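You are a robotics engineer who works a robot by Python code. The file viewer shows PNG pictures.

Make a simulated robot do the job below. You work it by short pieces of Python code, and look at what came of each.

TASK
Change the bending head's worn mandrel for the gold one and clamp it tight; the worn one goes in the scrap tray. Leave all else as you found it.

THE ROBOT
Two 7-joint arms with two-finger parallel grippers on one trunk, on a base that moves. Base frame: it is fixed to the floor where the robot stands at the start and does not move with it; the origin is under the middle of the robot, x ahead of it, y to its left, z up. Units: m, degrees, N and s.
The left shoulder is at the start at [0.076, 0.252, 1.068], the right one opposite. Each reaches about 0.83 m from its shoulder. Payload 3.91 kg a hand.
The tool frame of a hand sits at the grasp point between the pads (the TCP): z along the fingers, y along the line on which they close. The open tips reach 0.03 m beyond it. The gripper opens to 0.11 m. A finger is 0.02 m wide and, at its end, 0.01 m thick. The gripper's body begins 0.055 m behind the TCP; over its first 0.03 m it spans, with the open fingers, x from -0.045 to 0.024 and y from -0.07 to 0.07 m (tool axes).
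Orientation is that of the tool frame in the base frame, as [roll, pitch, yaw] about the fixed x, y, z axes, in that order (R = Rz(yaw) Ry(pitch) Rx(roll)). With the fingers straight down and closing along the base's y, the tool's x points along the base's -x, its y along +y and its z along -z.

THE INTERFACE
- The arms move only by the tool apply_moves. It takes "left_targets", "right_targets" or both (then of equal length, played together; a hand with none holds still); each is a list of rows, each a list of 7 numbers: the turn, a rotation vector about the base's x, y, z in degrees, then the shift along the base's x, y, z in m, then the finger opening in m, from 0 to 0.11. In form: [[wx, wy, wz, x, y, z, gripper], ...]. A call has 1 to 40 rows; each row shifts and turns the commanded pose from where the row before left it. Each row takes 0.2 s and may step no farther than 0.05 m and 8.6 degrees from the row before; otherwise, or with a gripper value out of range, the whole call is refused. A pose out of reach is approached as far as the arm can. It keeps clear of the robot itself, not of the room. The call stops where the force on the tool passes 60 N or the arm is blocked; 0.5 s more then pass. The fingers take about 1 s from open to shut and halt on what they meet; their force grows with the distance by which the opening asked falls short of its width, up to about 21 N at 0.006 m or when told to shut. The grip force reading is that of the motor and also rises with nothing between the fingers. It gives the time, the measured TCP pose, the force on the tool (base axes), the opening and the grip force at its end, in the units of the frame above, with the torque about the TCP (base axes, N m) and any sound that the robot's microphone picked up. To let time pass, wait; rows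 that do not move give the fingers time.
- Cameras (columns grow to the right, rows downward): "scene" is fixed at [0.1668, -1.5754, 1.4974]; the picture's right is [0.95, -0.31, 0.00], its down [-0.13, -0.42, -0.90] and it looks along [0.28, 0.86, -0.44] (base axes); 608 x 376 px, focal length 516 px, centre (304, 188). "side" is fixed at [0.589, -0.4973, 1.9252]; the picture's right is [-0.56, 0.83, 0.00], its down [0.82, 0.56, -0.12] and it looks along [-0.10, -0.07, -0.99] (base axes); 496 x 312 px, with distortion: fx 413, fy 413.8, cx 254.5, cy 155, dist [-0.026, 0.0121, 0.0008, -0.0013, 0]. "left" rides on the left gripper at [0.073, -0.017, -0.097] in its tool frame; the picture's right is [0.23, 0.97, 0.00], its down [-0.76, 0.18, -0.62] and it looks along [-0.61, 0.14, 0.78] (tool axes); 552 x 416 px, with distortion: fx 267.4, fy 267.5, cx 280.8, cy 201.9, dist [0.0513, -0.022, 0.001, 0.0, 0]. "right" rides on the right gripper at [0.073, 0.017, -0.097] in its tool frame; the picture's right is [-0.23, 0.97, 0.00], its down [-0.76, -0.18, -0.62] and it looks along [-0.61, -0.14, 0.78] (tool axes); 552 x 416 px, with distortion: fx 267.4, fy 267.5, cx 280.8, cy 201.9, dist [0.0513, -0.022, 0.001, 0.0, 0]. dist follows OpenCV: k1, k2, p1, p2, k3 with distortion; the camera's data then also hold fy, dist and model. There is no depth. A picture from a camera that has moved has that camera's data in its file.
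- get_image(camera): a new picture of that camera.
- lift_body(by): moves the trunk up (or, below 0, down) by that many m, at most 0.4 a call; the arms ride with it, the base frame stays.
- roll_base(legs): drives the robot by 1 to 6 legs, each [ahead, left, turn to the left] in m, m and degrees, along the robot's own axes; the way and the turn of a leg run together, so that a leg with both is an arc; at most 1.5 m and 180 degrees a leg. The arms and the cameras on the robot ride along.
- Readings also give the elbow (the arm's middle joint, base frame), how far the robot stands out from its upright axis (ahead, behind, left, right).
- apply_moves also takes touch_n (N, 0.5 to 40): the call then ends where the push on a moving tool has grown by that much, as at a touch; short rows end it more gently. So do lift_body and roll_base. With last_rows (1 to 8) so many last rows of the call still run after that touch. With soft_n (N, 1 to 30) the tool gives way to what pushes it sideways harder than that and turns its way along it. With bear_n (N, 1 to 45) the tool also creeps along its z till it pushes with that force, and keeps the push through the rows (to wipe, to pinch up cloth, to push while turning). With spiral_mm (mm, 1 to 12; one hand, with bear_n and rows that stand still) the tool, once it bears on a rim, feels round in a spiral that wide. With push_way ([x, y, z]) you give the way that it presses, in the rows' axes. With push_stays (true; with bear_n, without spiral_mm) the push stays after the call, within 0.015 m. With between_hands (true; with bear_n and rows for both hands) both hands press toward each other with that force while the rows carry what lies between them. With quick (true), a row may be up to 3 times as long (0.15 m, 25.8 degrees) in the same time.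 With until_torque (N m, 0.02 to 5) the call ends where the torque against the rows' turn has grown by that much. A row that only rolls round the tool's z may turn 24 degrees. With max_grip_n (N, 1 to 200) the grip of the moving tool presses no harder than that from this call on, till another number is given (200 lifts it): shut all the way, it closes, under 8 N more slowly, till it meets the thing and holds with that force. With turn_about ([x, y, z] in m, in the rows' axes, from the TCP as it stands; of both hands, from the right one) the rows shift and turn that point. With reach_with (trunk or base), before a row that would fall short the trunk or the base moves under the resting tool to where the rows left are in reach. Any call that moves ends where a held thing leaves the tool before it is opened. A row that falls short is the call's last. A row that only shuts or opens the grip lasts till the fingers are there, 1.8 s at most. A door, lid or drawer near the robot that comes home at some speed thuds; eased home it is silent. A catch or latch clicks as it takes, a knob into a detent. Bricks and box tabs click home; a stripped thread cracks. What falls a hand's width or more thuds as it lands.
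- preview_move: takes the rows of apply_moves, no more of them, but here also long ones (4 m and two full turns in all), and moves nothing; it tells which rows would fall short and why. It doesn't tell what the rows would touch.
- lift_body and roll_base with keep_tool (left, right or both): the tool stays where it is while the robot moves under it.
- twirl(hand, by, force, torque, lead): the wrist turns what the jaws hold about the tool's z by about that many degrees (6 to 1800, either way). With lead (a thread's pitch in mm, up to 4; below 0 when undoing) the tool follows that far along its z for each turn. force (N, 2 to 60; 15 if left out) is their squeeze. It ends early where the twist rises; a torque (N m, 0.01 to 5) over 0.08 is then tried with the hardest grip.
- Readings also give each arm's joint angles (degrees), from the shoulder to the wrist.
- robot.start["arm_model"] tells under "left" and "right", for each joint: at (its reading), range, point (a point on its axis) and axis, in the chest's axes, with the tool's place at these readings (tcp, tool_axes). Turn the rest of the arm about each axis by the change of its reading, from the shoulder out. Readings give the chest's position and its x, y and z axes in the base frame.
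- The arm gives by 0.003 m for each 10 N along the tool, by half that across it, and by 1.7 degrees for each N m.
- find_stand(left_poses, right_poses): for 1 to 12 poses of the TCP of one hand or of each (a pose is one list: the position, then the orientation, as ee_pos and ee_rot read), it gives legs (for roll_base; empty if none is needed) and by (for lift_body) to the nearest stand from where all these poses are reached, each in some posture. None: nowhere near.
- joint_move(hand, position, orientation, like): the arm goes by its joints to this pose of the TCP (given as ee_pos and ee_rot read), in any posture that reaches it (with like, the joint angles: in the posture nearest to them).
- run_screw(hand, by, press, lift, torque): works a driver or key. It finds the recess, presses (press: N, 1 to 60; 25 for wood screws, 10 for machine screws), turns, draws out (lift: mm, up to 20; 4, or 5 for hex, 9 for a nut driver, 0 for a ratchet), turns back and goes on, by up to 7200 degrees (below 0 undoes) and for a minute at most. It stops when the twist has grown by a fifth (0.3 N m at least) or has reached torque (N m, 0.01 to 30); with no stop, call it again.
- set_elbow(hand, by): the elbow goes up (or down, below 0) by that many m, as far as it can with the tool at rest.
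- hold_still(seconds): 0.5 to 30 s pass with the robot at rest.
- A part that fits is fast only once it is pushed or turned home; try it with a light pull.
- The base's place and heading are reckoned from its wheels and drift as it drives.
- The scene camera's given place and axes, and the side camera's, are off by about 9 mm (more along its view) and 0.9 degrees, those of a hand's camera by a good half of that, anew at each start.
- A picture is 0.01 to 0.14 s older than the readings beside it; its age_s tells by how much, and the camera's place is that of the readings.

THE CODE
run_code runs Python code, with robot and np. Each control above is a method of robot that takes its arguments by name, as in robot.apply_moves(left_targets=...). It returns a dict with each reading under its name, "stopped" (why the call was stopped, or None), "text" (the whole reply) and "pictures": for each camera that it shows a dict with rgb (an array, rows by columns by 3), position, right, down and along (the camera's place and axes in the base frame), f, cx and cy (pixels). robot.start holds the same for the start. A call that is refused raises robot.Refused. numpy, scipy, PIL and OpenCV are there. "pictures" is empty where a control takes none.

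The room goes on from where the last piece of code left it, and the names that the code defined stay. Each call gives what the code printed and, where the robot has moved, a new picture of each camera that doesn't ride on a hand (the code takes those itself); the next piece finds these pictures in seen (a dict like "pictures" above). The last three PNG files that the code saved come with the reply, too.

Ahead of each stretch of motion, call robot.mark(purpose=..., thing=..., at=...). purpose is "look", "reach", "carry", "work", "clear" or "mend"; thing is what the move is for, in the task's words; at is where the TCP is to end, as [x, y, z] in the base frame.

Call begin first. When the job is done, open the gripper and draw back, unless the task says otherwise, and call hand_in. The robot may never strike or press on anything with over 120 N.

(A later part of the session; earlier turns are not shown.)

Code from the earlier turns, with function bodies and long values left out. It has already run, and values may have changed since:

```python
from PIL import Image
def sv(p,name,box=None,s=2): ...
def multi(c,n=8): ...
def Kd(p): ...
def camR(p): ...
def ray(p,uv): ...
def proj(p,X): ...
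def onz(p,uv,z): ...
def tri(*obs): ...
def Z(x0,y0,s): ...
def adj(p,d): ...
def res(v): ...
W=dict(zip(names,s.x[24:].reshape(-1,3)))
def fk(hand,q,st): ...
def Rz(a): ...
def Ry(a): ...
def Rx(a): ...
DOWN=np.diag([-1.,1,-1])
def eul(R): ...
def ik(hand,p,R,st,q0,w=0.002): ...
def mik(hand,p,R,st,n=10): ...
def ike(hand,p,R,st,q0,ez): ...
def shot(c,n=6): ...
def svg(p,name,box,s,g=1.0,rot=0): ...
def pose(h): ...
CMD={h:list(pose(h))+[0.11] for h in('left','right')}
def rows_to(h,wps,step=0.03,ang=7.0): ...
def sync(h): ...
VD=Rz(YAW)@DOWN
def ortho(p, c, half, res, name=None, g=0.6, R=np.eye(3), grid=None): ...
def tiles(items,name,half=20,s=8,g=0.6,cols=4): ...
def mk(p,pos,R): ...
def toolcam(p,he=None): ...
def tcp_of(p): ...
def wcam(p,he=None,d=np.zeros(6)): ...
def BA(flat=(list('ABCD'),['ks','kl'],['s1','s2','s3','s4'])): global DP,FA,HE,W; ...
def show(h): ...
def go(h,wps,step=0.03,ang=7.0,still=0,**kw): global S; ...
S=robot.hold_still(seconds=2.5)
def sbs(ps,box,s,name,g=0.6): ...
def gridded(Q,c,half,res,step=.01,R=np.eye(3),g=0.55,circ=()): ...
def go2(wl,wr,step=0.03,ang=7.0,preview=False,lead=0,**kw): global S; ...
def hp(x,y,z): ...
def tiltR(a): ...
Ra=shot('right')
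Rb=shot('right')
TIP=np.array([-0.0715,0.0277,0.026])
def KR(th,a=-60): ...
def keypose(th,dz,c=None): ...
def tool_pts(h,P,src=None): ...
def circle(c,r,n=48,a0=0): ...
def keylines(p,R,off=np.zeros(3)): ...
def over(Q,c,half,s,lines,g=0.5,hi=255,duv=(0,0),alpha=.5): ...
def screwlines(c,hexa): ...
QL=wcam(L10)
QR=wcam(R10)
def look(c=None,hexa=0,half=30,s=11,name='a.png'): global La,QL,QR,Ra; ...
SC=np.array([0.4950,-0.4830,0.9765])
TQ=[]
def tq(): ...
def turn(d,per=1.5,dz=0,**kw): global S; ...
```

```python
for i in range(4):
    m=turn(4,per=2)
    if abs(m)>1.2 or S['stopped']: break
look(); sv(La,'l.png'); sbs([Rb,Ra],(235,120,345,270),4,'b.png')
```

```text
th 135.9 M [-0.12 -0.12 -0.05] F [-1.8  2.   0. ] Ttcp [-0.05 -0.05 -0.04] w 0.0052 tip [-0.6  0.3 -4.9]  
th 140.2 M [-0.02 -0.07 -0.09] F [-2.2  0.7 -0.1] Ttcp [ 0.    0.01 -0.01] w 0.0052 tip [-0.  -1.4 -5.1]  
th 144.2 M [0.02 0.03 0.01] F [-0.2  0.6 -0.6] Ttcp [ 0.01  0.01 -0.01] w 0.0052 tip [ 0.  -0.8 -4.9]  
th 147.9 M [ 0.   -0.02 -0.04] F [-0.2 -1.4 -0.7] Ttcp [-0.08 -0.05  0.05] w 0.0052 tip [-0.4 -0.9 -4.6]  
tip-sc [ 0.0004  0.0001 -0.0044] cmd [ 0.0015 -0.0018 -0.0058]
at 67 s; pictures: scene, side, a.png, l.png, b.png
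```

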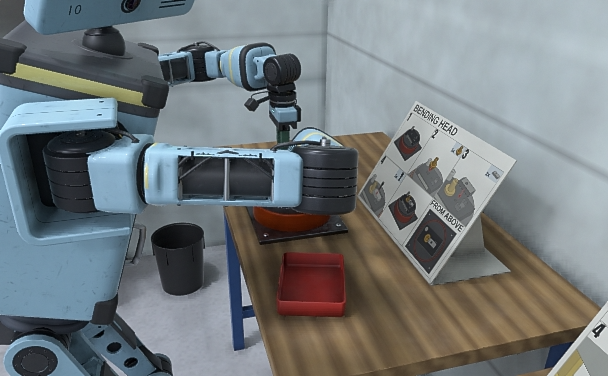

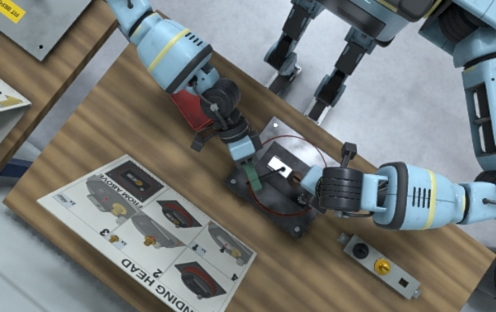

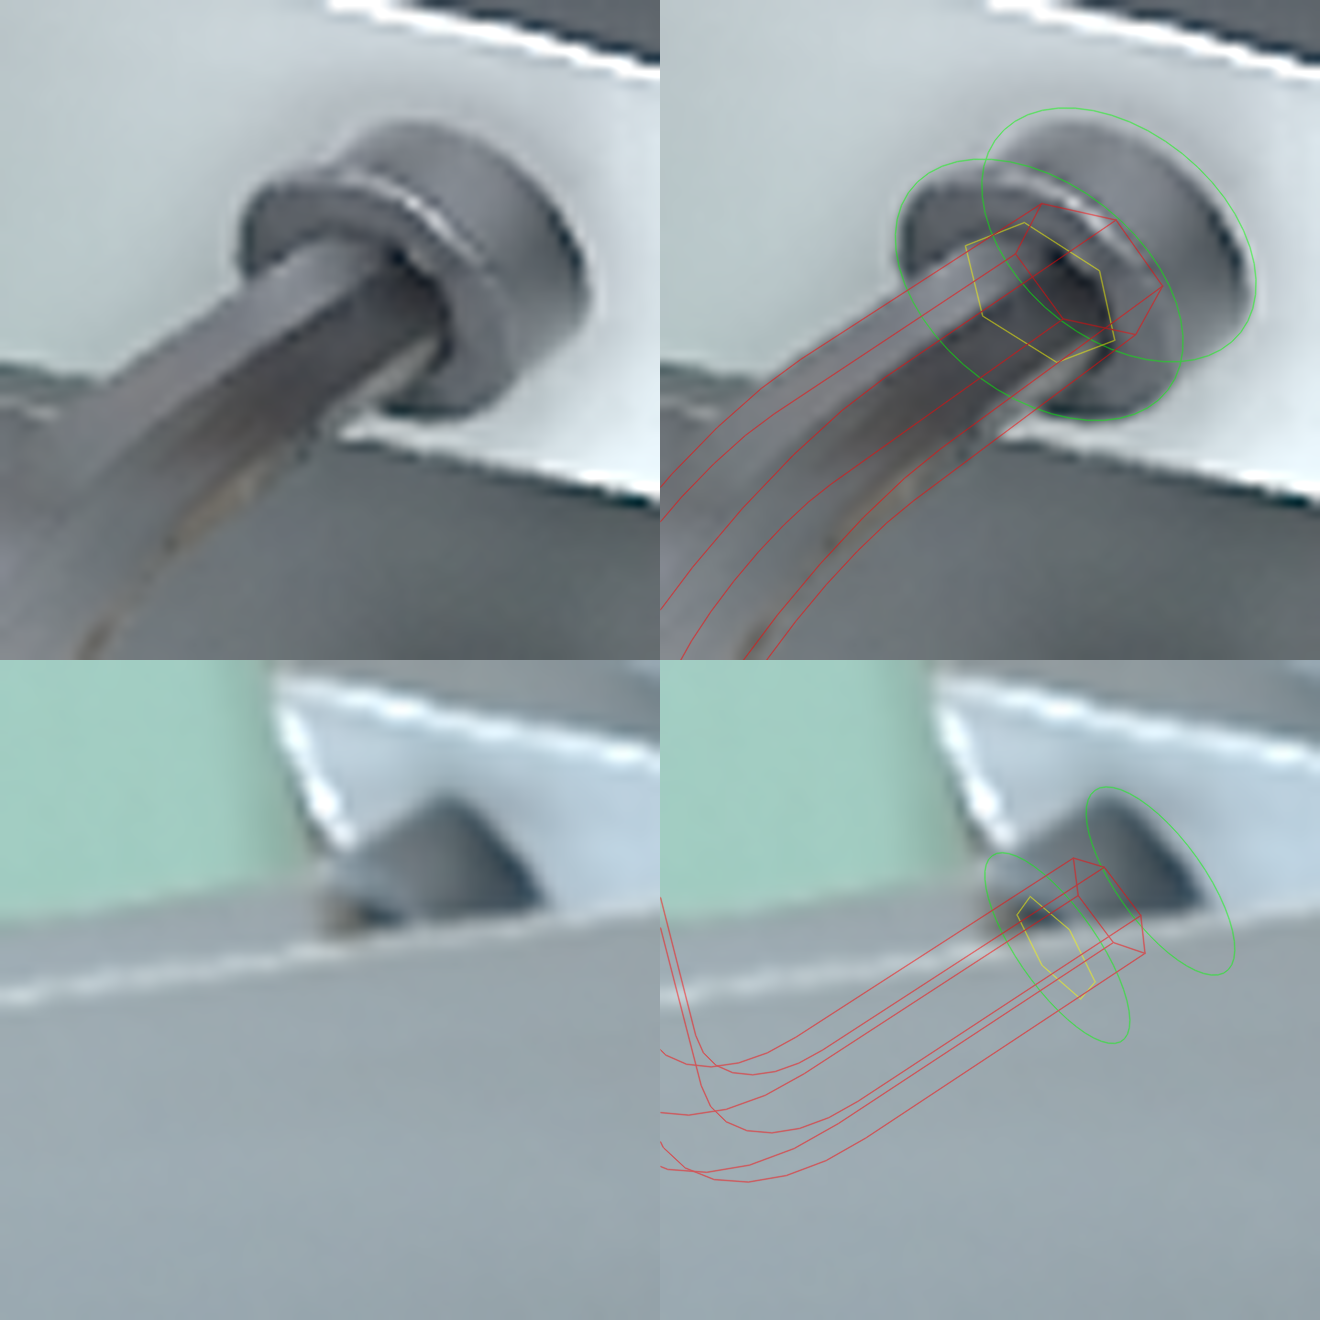

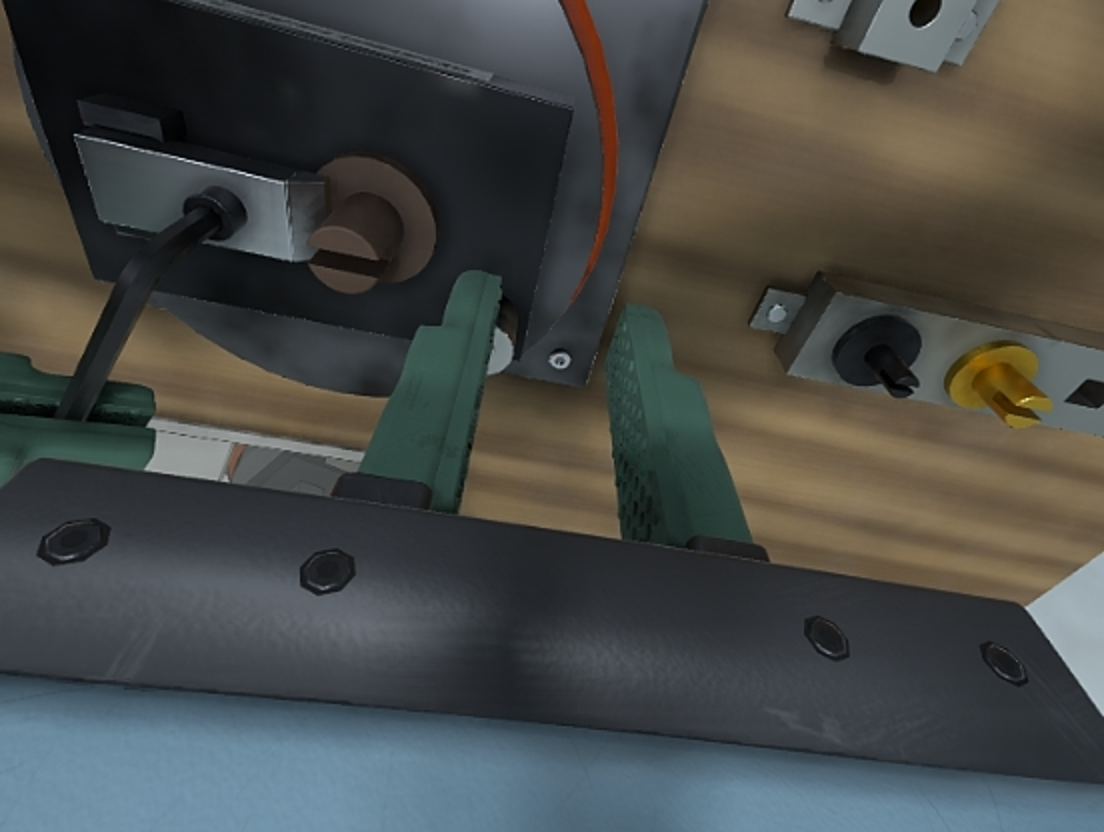

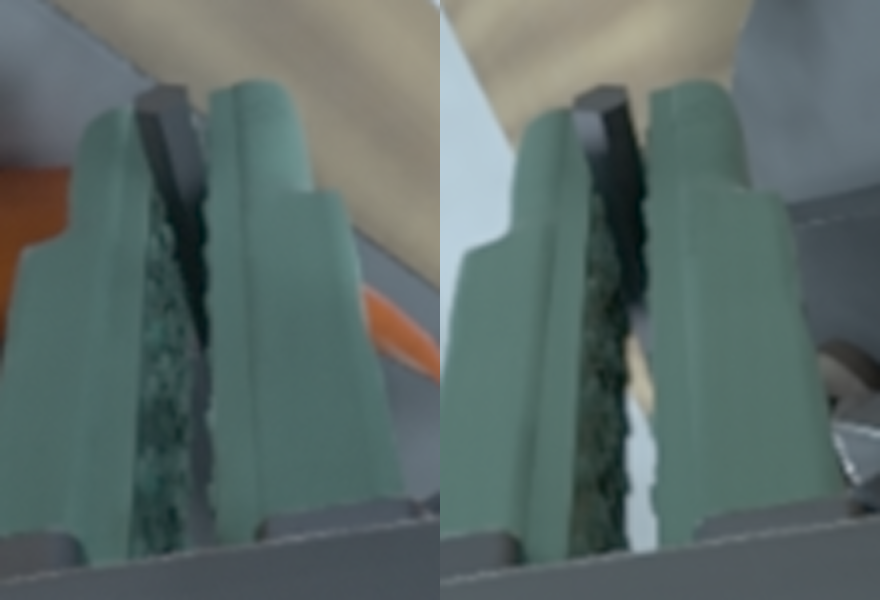

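```python
turn(12,per=3)
KC=CMD['right'][0]+CMD['right'][1]@TIP; print('seat cmd',KC)
robot.mark(purpose='clear',thing='hex key',at=[0.57,-1.0,1.04])
go('right',[(CMD['right'][0]+[0,0,.016],None,0)],step=0.003)
La=shot('left',16); QL=wcam(La); c=onz(QL,Z(40,60,8)(519,393),SC[2])
a=ortho(QL,c,.008,.00003,g=.5); Image.fromarray(np.clip(a*2.,0,255).astype(np.uint8)).save('b.png'); svg(La,'a.png',(40,60,180,180),8,0.55)
```

```text
th 160.0 M [ 0.05  0.01 -0.03] F [ 1.1 -1.2  1.3] Ttcp [0.05 0.05 0.01] w 0.0052 tip [-0.2  0.1 -5.4]  
seat cmd [ 0.4965 -0.4848  0.9707]
right t 69.8 stopped: None 
  pos [0.5597, -0.5169, 1.0244] rot [-119.9, -0.1, -20.1] F [-0.2, 0.3, -0.8] T [0.04, -0.01, 0.01] w 0.0052 gf 20.2 q [120.5, 15.6, -120.3, 95.9, 41.3, -4.6, -29.6] elb [0.4007, -0.9255, 1.2614]
at 70 s; pictures: scene, side, b.png, a.png
```

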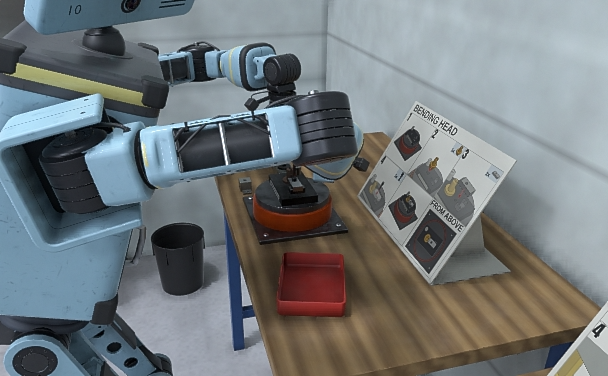

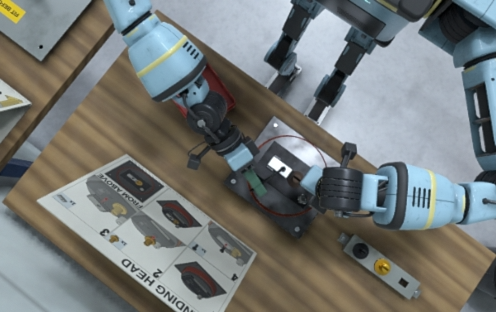

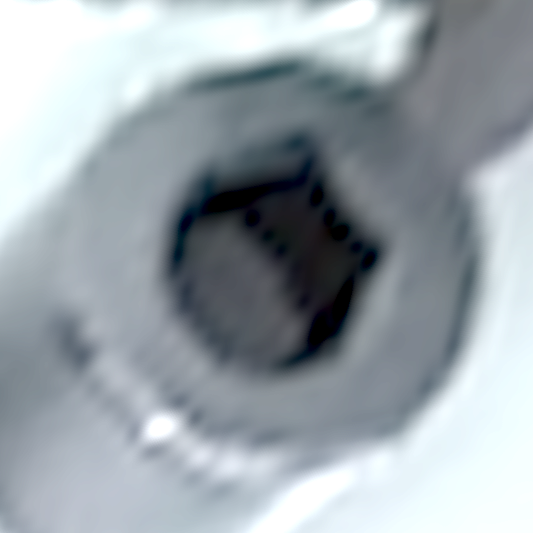

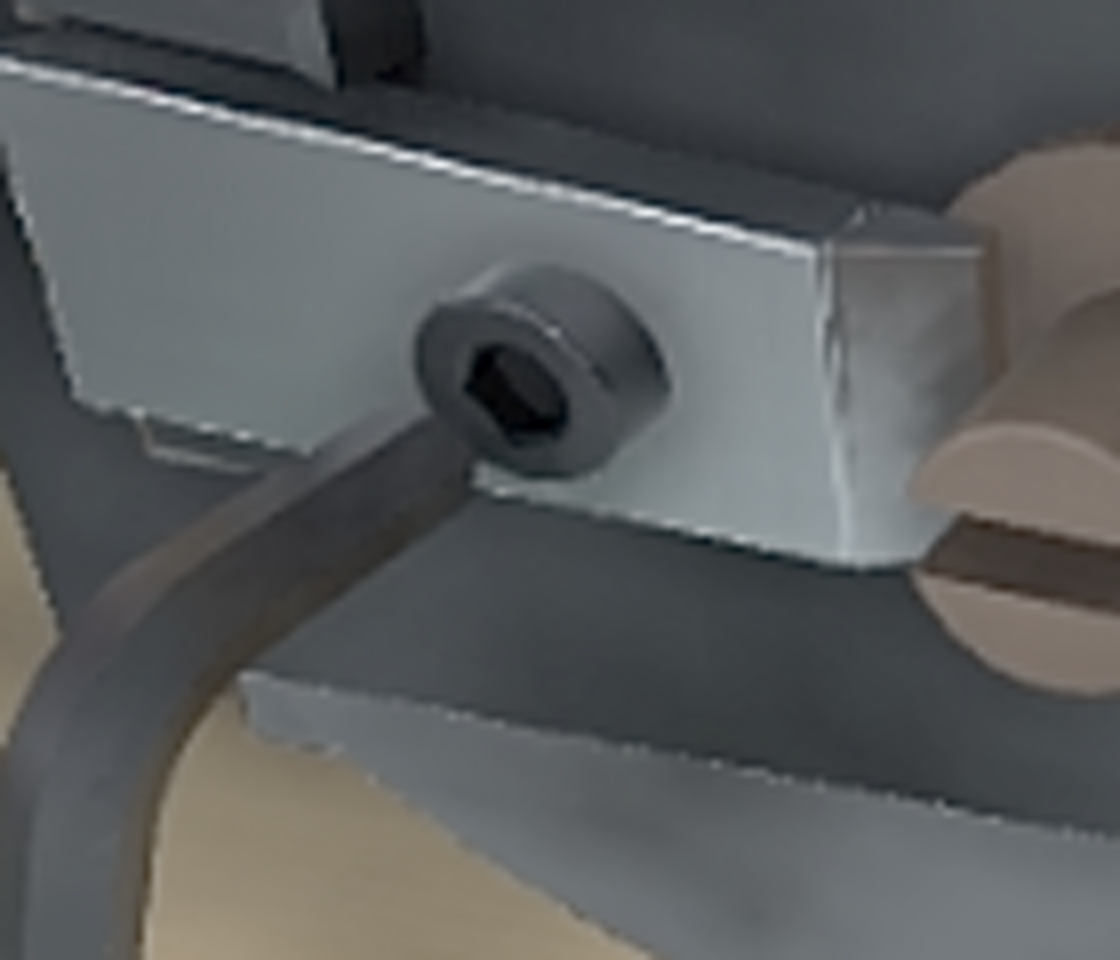

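```python
p=CMD['right'][0]
wr=[(p+[0.005,-0.04,0.012],None,0),([0.58,-0.98,1.04],KR(130),0)]
wl=[([0.4955,-0.44,1.04],VD,0.03),([0.4955,-0.4835,1.035],VD,0.024),([0.4955,-0.4835,1.016],VD,0.024)]
robot.mark(purpose='reach',thing='clamp screw',at=[0.4955,-0.4835,1.0])
go2(wl,wr,step=0.03,lead=-8)
L11=shot('left',12); sv(L11,'l.png')
def lview(c,lines,half=45,s=7,name='a.png',hi=200,g=.55):
    global La,QL
    La=shot('left',12); QL=wcam(La); p,R=tcp_of(La); print('tcp',p,'cmd',CMD['left'][0])
    ax=np.array([p+R[:,2]*t for t in(0.0,0.08)])
    Image.fromarray(over(QL,c,half,s,lines+[(ax,(255,0,255))],hi=hi,g=g)).save(name); return p,R
p,R=tcp_of(L11); c=p+R[:,2]*(p[2]-SC[2])
lview(c,screwlines(c,43))
```

```text
left t 73.7 stopped: None 
  pos [0.4946, -0.4805, 1.0164] rot [-179.8, 0.2, 177.8] F [-0.2, 0.0, 0.0] T [0.02, 0.0, 0.01] w 0.0242 gf 0.1 q [103.8, 34.2, -83.7, 106.5, 87.1, -94.3, 70.3] elb [0.3757, -0.1964, 1.1852]
right t 73.7 stopped: None 
  pos [0.5788, -0.9813, 1.0405] rot [-120.1, -0.1, -50.3] F [1.1, 0.4, -0.6] T [0.01, -0.02, 0.01] w 0.0052 gf 20.7 q [145.5, 72.7, -147.1, 103.3, -23.7, 16.0, 21.9] elb [0.1795, -1.1742, 1.2567]
tcp [ 0.4954 -0.481   1.0171] cmd [ 0.4955 -0.4835  1.016 ]
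at 74 s; pictures: scene, side, l.png, a.png
```

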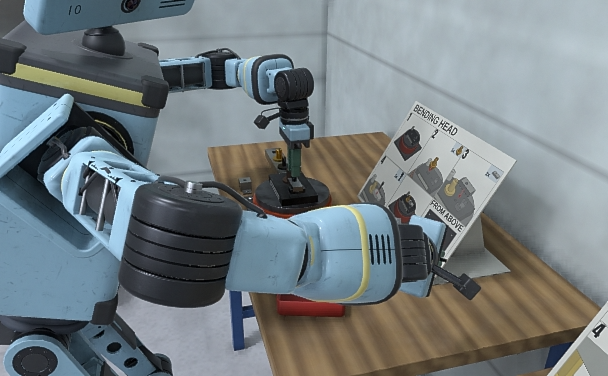

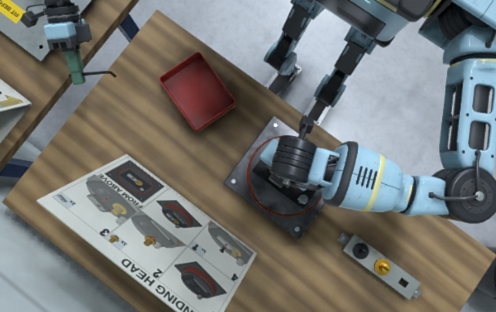

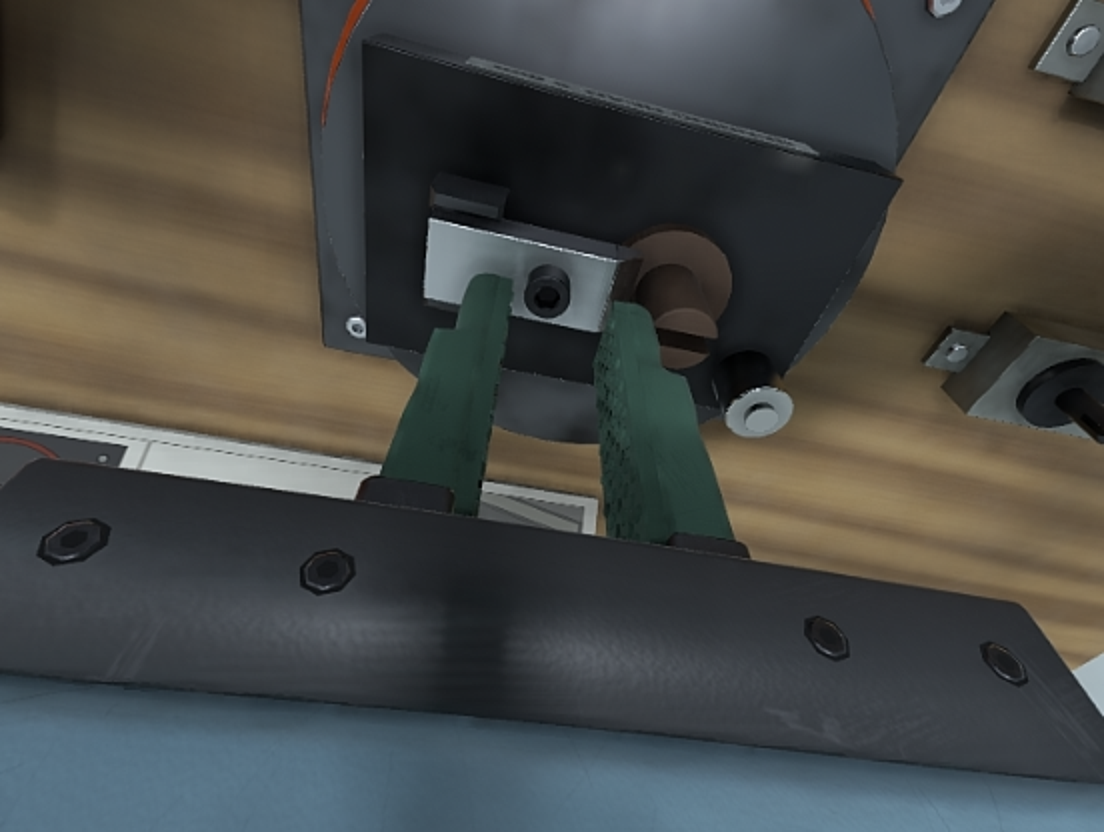

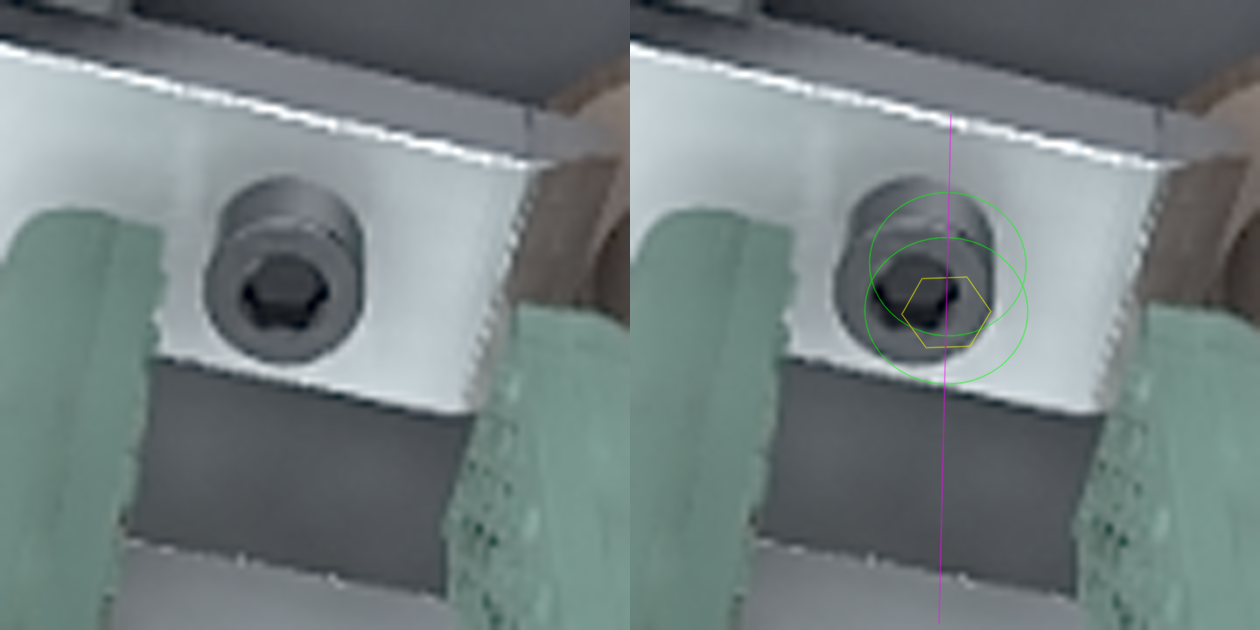

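```python
def pix(Q,c,half,s,x,y):
    u0,v0=[int(round(t))-half for t in proj(Q,c)]; return (u0+x/s,v0+y/s)
sc=onz(QL,pix(QL,c,45,7,285,294),SC[2]); d=sc-c; print(sc,d)
go('left',[(CMD['left'][0]+[d[0],d[1],-0.011],None,0.022)],step=0.006)
go('left',[(CMD['left'][0]+[0,0,-0.011],None,0.022)],step=0.0012,touch_n=2.5)
p,R=pose('left'); c=p+R[:,2]*0.022
p,R=lview(c,[]); c=p+R[:,2]*0.022; lview(c,screwlines(c,43)); L12=La
```

```text
[ 0.4943 -0.4838  0.9765] [-0.0012 -0.0027 -0.    ]
left t 74.6 stopped: None 
  pos [0.4943, -0.4826, 1.0052] rot [-179.8, 0.2, 177.8] F [-1.1, 0.0, -0.4] T [-0.01, 0.01, -0.01] w 0.0209 gf 0.1 q [102.6, 33.9, -84.4, 106.5, 85.8, -93.3, 70.7] elb [0.3749, -0.1987, 1.1778]
left t 77.0 stopped: stopped in row 9 (left hand): the force on the tool changed by as much as was asked; the commanded pose now lies on the row's line, as far along as the tool got 
  pos [0.4947, -0.4843, 0.998] rot [-179.8, 0.2, 177.8] F [0.2, 0.7, 0.2] T [-0.02, -0.03, -0.01] w 0.0209 gf 0.0 q [101.9, 33.7, -84.7, 106.5, 85.1, -92.9, 70.7] elb [0.3721, -0.1983, 1.1756]
tcp [ 0.4941 -0.485   0.9977] cmd [ 0.4943 -0.4862  0.998 ]
tcp [ 0.4941 -0.485   0.9977] cmd [ 0.4943 -0.4862  0.998 ]
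at 77 s; pictures: scene, side, a.png
```

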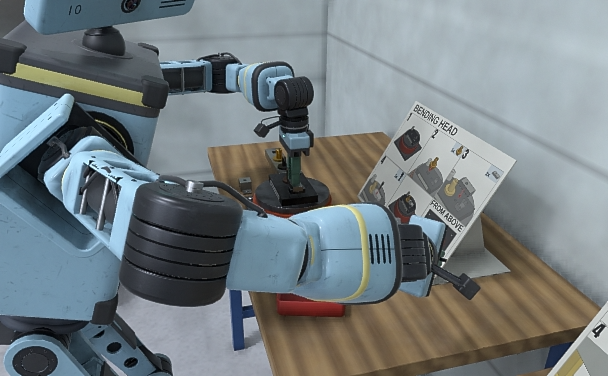

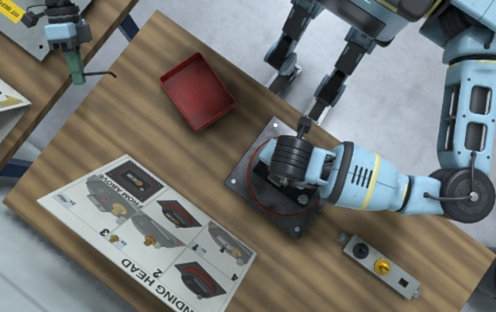

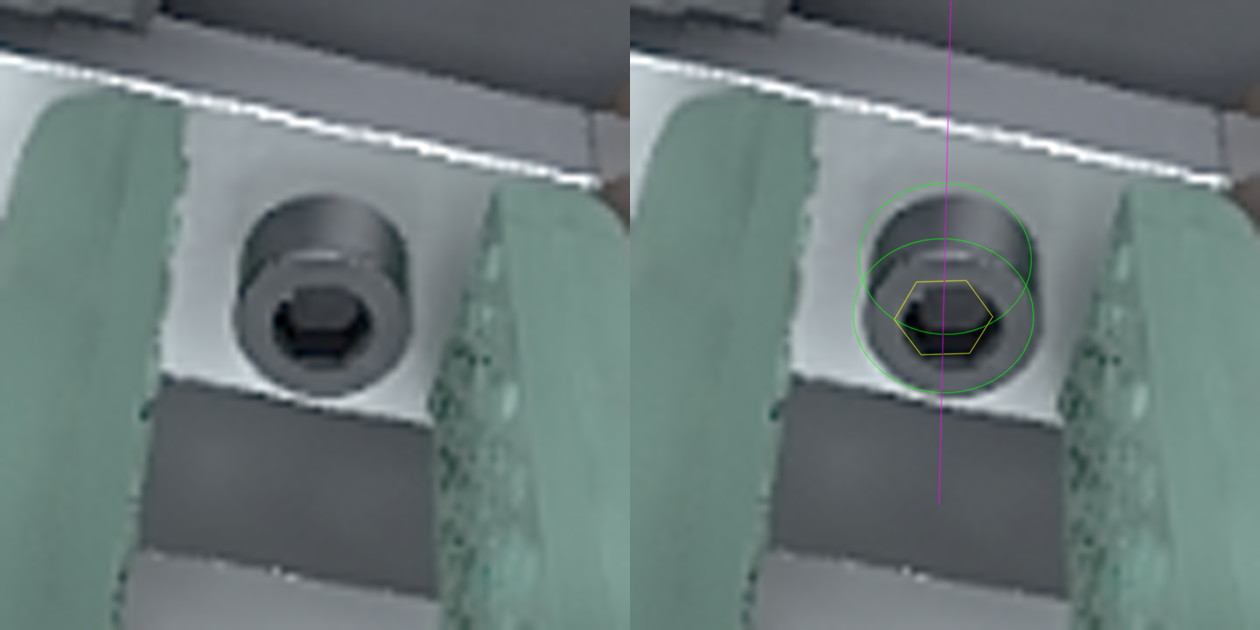

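```python
go('left',[(CMD['left'][0]+[.0003,.0007,.0008],None,0.021)])
SCREW_L=CMD['left'][0].copy()
robot.mark(purpose='work',thing='clamp screw',at=[0.4946,-0.484,1.008])
S=robot.twirl(hand='left',by=-540,force=8,lead=-1.25); show('left'); print(S['text'][-400:])
sync('left'); CMD['left'][2]=S['left_width']
p,R=pose('left'); c=p+R[:,2]*0.0227; lview(c,screwlines(c,43),half=60,s=6)
```

```text
left t 77.4 stopped: None 
  pos [0.4941, -0.4835, 0.9984] rot [-179.7, 0.2, 177.8] F [-0.4, -0.1, 0.0] T [0.02, 0.01, -0.02] w 0.0209 gf 0.2 q [102.0, 33.9, -84.6, 106.5, 85.2, -92.9, 70.6] elb [0.3721, -0.1983, 1.1756]
left t 100.0 stopped: None 
  pos [0.4963, -0.4832, 1.0024] rot [-179.8, 0.3, 178.7] F [-0.4, -0.2, -0.7] T [-0.01, 0.0, 0.0] w 0.0218 gf 0.0 q [86.5, 30.1, -64.7, 106.2, 74.7, -107.6, 68.8] elb [0.3636, -0.2166, 1.105]
   {'left_mean force': [-0.25, -0.08, -2.11], 'right_mean force': [-0.08, 0.22, -0.6], 'fingers rolled': -540.0, 'strokes': 4}
ght_joint angles: [145.0, 72.6, -146.8, 103.2, -23.4, 15.8, 21.6]
right_elbow: [0.1821, -1.1717, 1.2549]
trunk travel left (down, up): [-0.462, 0.052]
robot x, y, heading: [0.0374, -0.6082, -0.7]
stands out: [0.576, 0.28, 0.468, 0.637]
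chest position: [0.0609, -0.6063, 1.2119]
chest axes: [[0.948, -0.0097, -0.3183], [0.0103, 0.9999, 0.0], [0.3182, -0.0033, 0.948]]
fingers rolled: -540.0
strokes: 4
tcp [ 0.4959 -0.4839  1.0027] cmd [ 0.4963 -0.4832  1.0024]
at 100 s; pictures: scene, side, a.png
```

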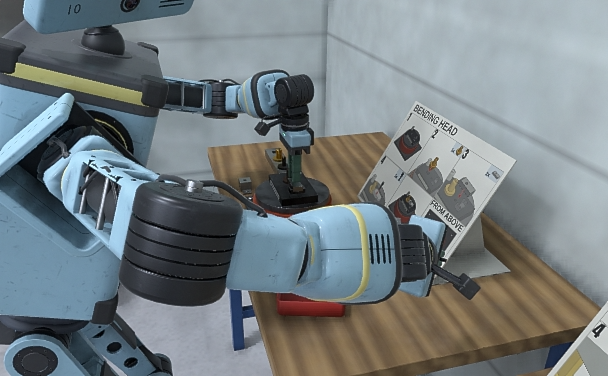

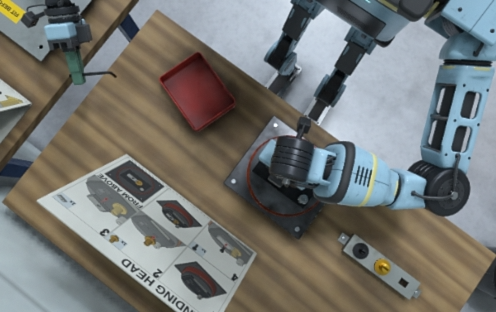

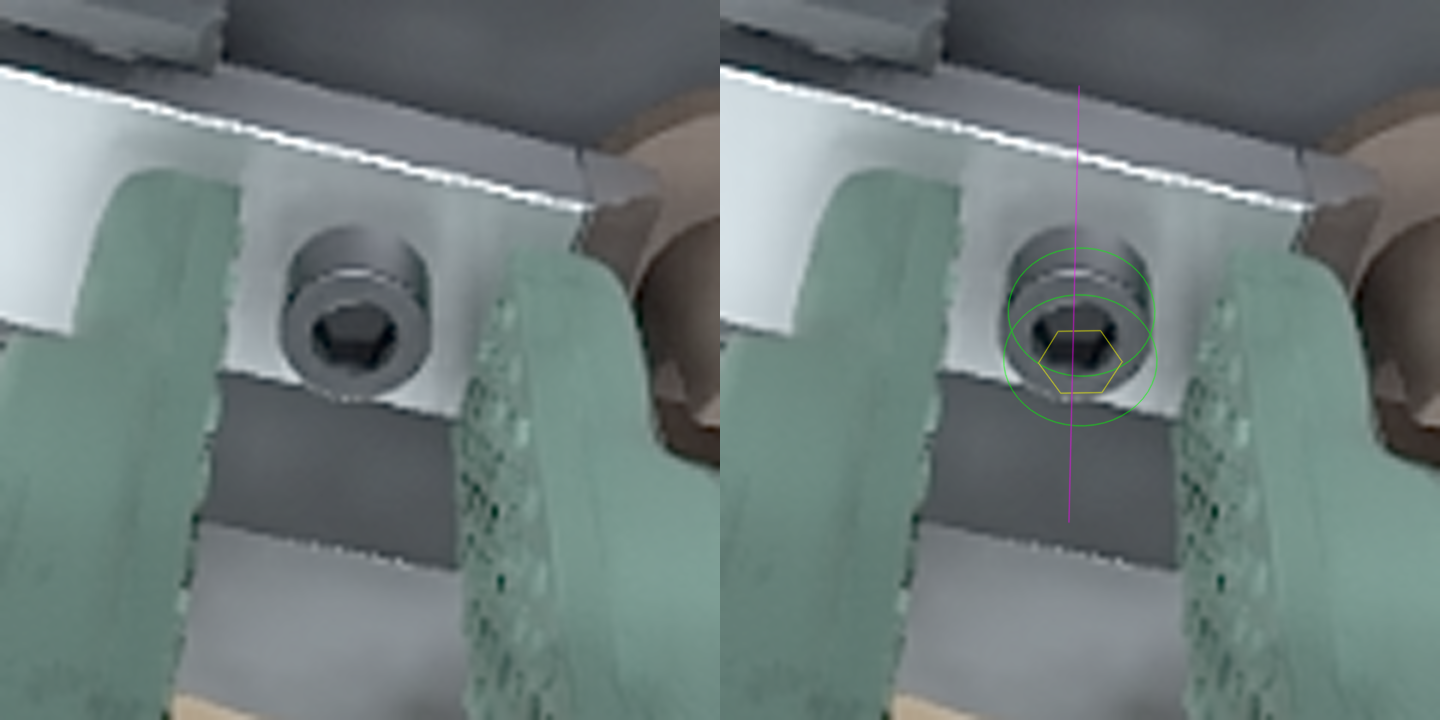

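```python
go('left',[(CMD['left'][0]+[-.0012,0,-.0022],None,0.021)])
S=robot.twirl(hand='left',by=-720,force=8,lead=-1.25); show('left')
sync('left'); CMD['left'][2]=S['left_width']
p,R=pose('left'); c=p+R[:,2]*0.0227; lview(c,screwlines(c,43),half=60,s=6)
```

```text
left t 100.7 stopped: None 
  pos [0.4938, -0.4829, 0.9998] rot [-179.8, 0.3, 178.7] F [0.6, -0.1, 0.2] T [0.02, 0.03, 0.05] w 0.0218 gf 0.1 q [87.8, 30.8, -66.6, 106.6, 75.7, -106.2, 69.3] elb [0.3696, -0.2128, 1.1105]
left t 130.1 stopped: None 
  pos [0.4953, -0.4823, 1.0031] rot [-179.9, 0.0, -179.9] F [-0.2, -0.2, 0.4] T [-0.02, 0.0, 0.01] w 0.0218 gf 0.0 q [84.4, 28.8, -61.1, 106.4, 73.0, -110.8, 69.5] elb [0.3644, -0.2205, 1.0904]
   {'left_mean force': [-0.56, -0.06, -2.98], 'right_mean force': [-0.1, 0.27, -0.57], 'fingers rolled': -720.0, 'strokes': 5}
tcp [ 0.495  -0.4835  1.0034] cmd [ 0.4953 -0.4823  1.0031]
at 130 s; pictures: scene, side, a.png
```

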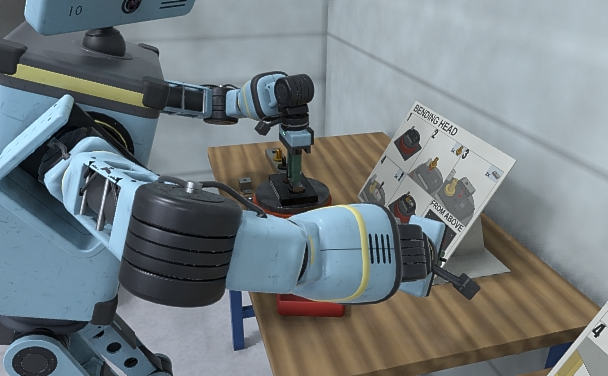

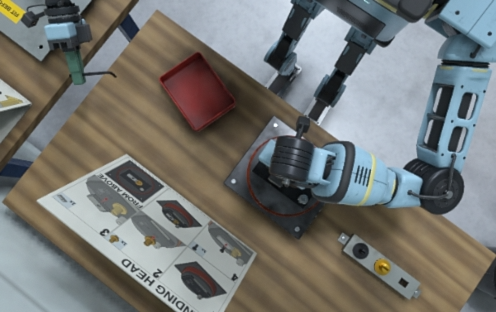

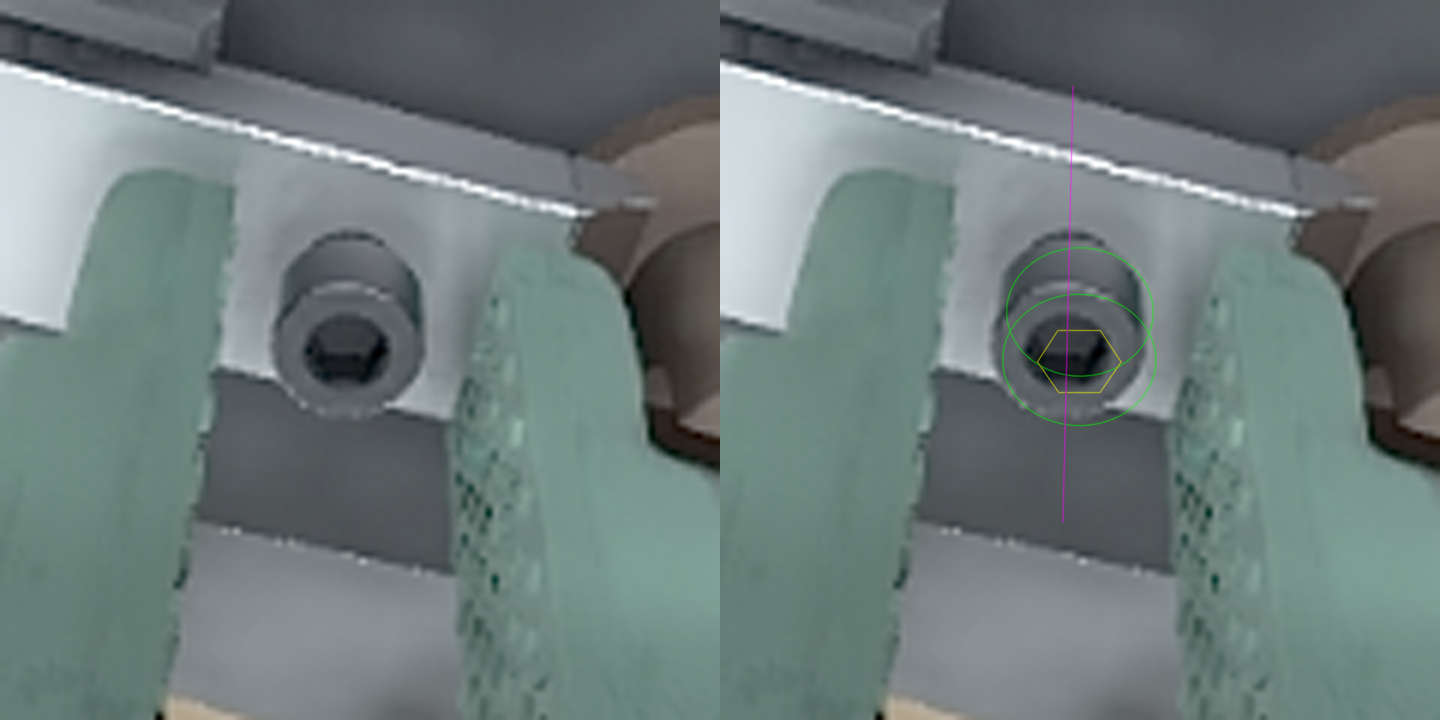

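```python
go('left',[(CMD['left'][0]+[-.0003,-.0003,-.0025],None,0.021)])
S=robot.twirl(hand='left',by=-1440,force=8,lead=-1.25); show('left')
sync('left'); CMD['left'][2]=S['left_width'] if S['left_finger_force']<2 else 0.0
p,R=pose('left'); c=p+R[:,2]*0.021; lview(c,screwlines(c,43),half=60,s=6); sv(La,'l.png')
```

```text
left t 130.8 stopped: None 
  pos [0.494, -0.4828, 1.0003] rot [-180.0, 0.0, -179.9] F [-0.4, -0.6, 0.1] T [-0.02, 0.02, 0.0] w 0.0218 gf 0.0 q [85.3, 29.3, -62.9, 106.5, 73.8, -109.4, 70.0] elb [0.3653, -0.2188, 1.0964]
left t 155.8 stopped: it has come off its thread and is still held 
  pos [0.4957, -0.4831, 1.0081] rot [179.5, 0.2, -98.8] F [0.9, -0.2, 0.2] T [0.0, -0.03, 0.01] w 0.0124 gf 7.4 q [84.7, 28.3, -60.7, 105.8, 73.5, -111.8, 150.7] elb [0.3661, -0.2234, 1.0953]
   {'fingers rolled': -620.0, 'strokes': 4}
tcp [ 0.4952 -0.4839  1.0077] cmd [ 0.4957 -0.4831  1.0081]
at 156 s; pictures: scene, side, a.png, l.png
```

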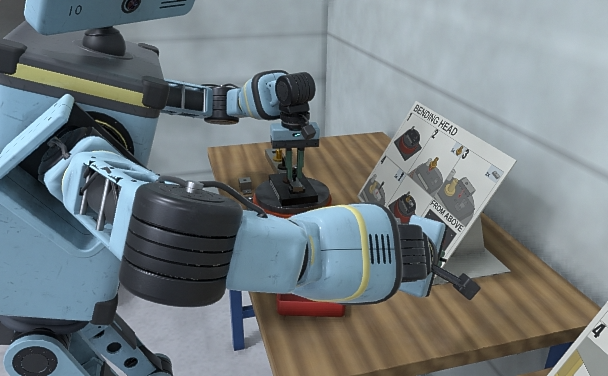

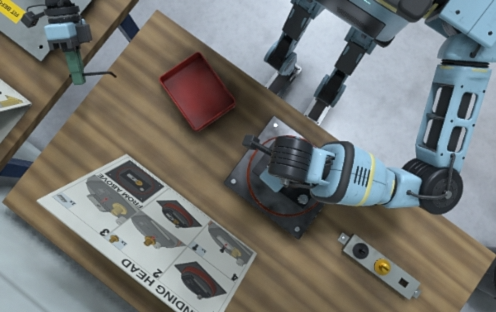

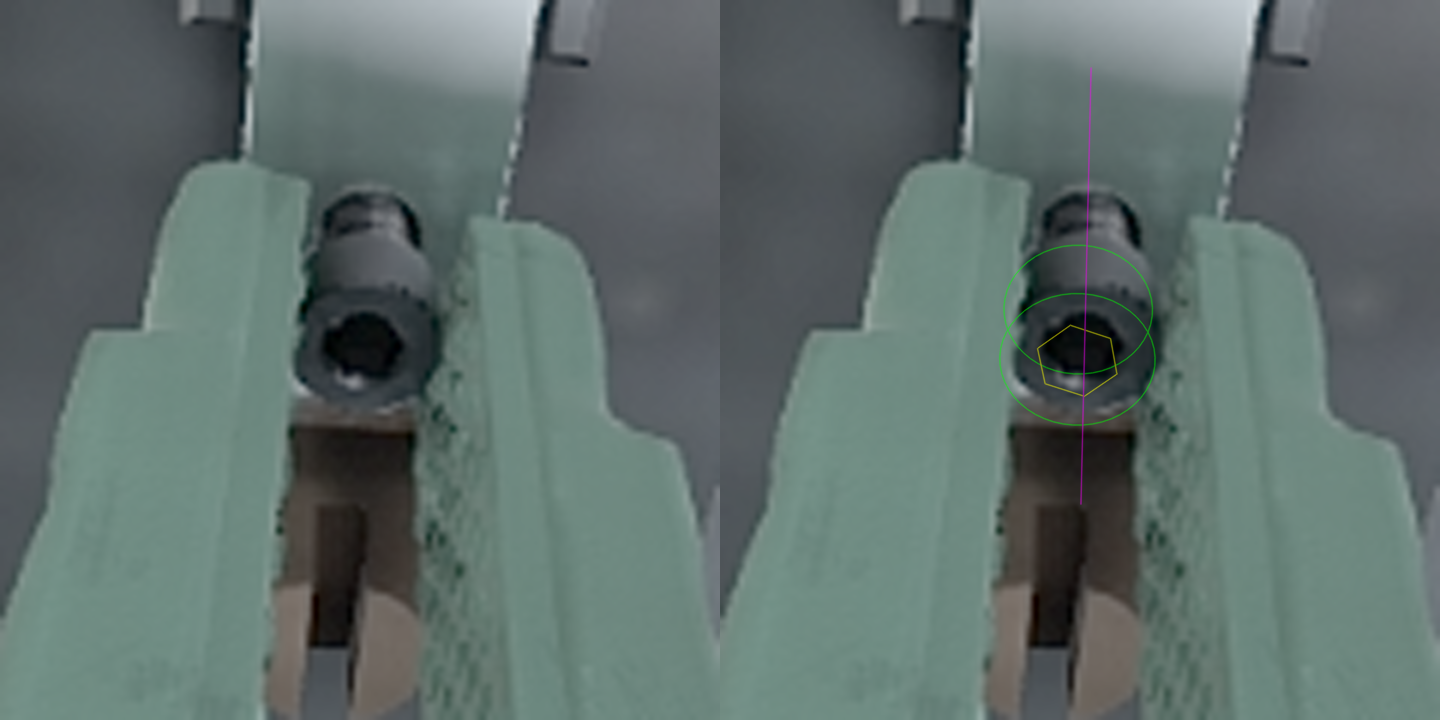

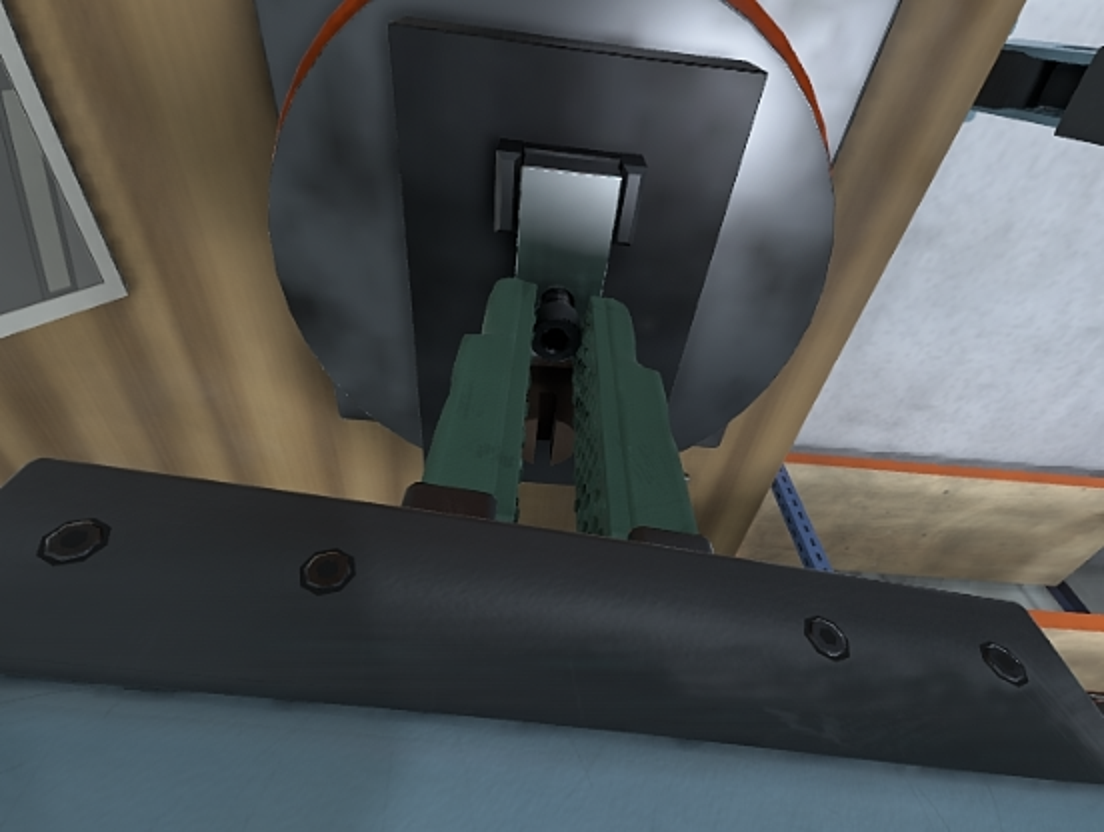

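```python
L13=La
HO=W['hole'].copy()
robot.mark(purpose='carry',thing='clamp screw',at=[float(HO[0]),float(HO[1]),0.921])
go('left',[(CMD['left'][0]+[-.0003,0,.028],None,0.0)],step=0.004,max_grip_n=10)
La=shot('left'); svg(La,'b.png',(210,90,350,210),7,.55)
if not S['stopped'] and S['left_width']>0.011:
    go('left',[([.485,-.475,1.06],Rz(70)@DOWN,0),([.425,-.33,1.04],Rz(10)@DOWN,0),([HO[0],HO[1],0.99],VD,0),([HO[0],HO[1],0.956],VD,0)],step=0.02,still=1)
    p,R=pose('left'); c=p+R[:,2]*0.022
    lview(HO,[(circle(HO,.0045),(255,255,0))],half=60,s=6); sv(La,'l.png'); L14=La
```

```text
left t 157.8 stopped: None 
  pos [0.4951, -0.4836, 1.0358] rot [179.6, 0.1, -98.8] F [0.5, 0.4, -0.8] T [0.02, -0.02, -0.01] w 0.0124 gf 7.3 q [98.2, 31.9, -73.4, 105.7, 84.6, -103.3, 153.8] elb [0.3784, -0.2044, 1.1597]
left t 161.6 stopped: None 
  pos [0.4132, -0.2732, 0.9556] rot [-179.9, 0.0, 177.6] F [-0.8, -0.6, -0.1] T [0.03, 0.0, 0.03] w 0.0123 gf 10.4 q [87.2, 73.0, -77.0, 125.7, 80.4, -87.3, 50.3] elb [0.2059, -0.0472, 1.1621]
tcp [ 0.4135 -0.2737  0.9558] cmd [ 0.4124 -0.2732  0.956 ]
at 162 s; pictures: scene, side, b.png, a.png, l.png
```

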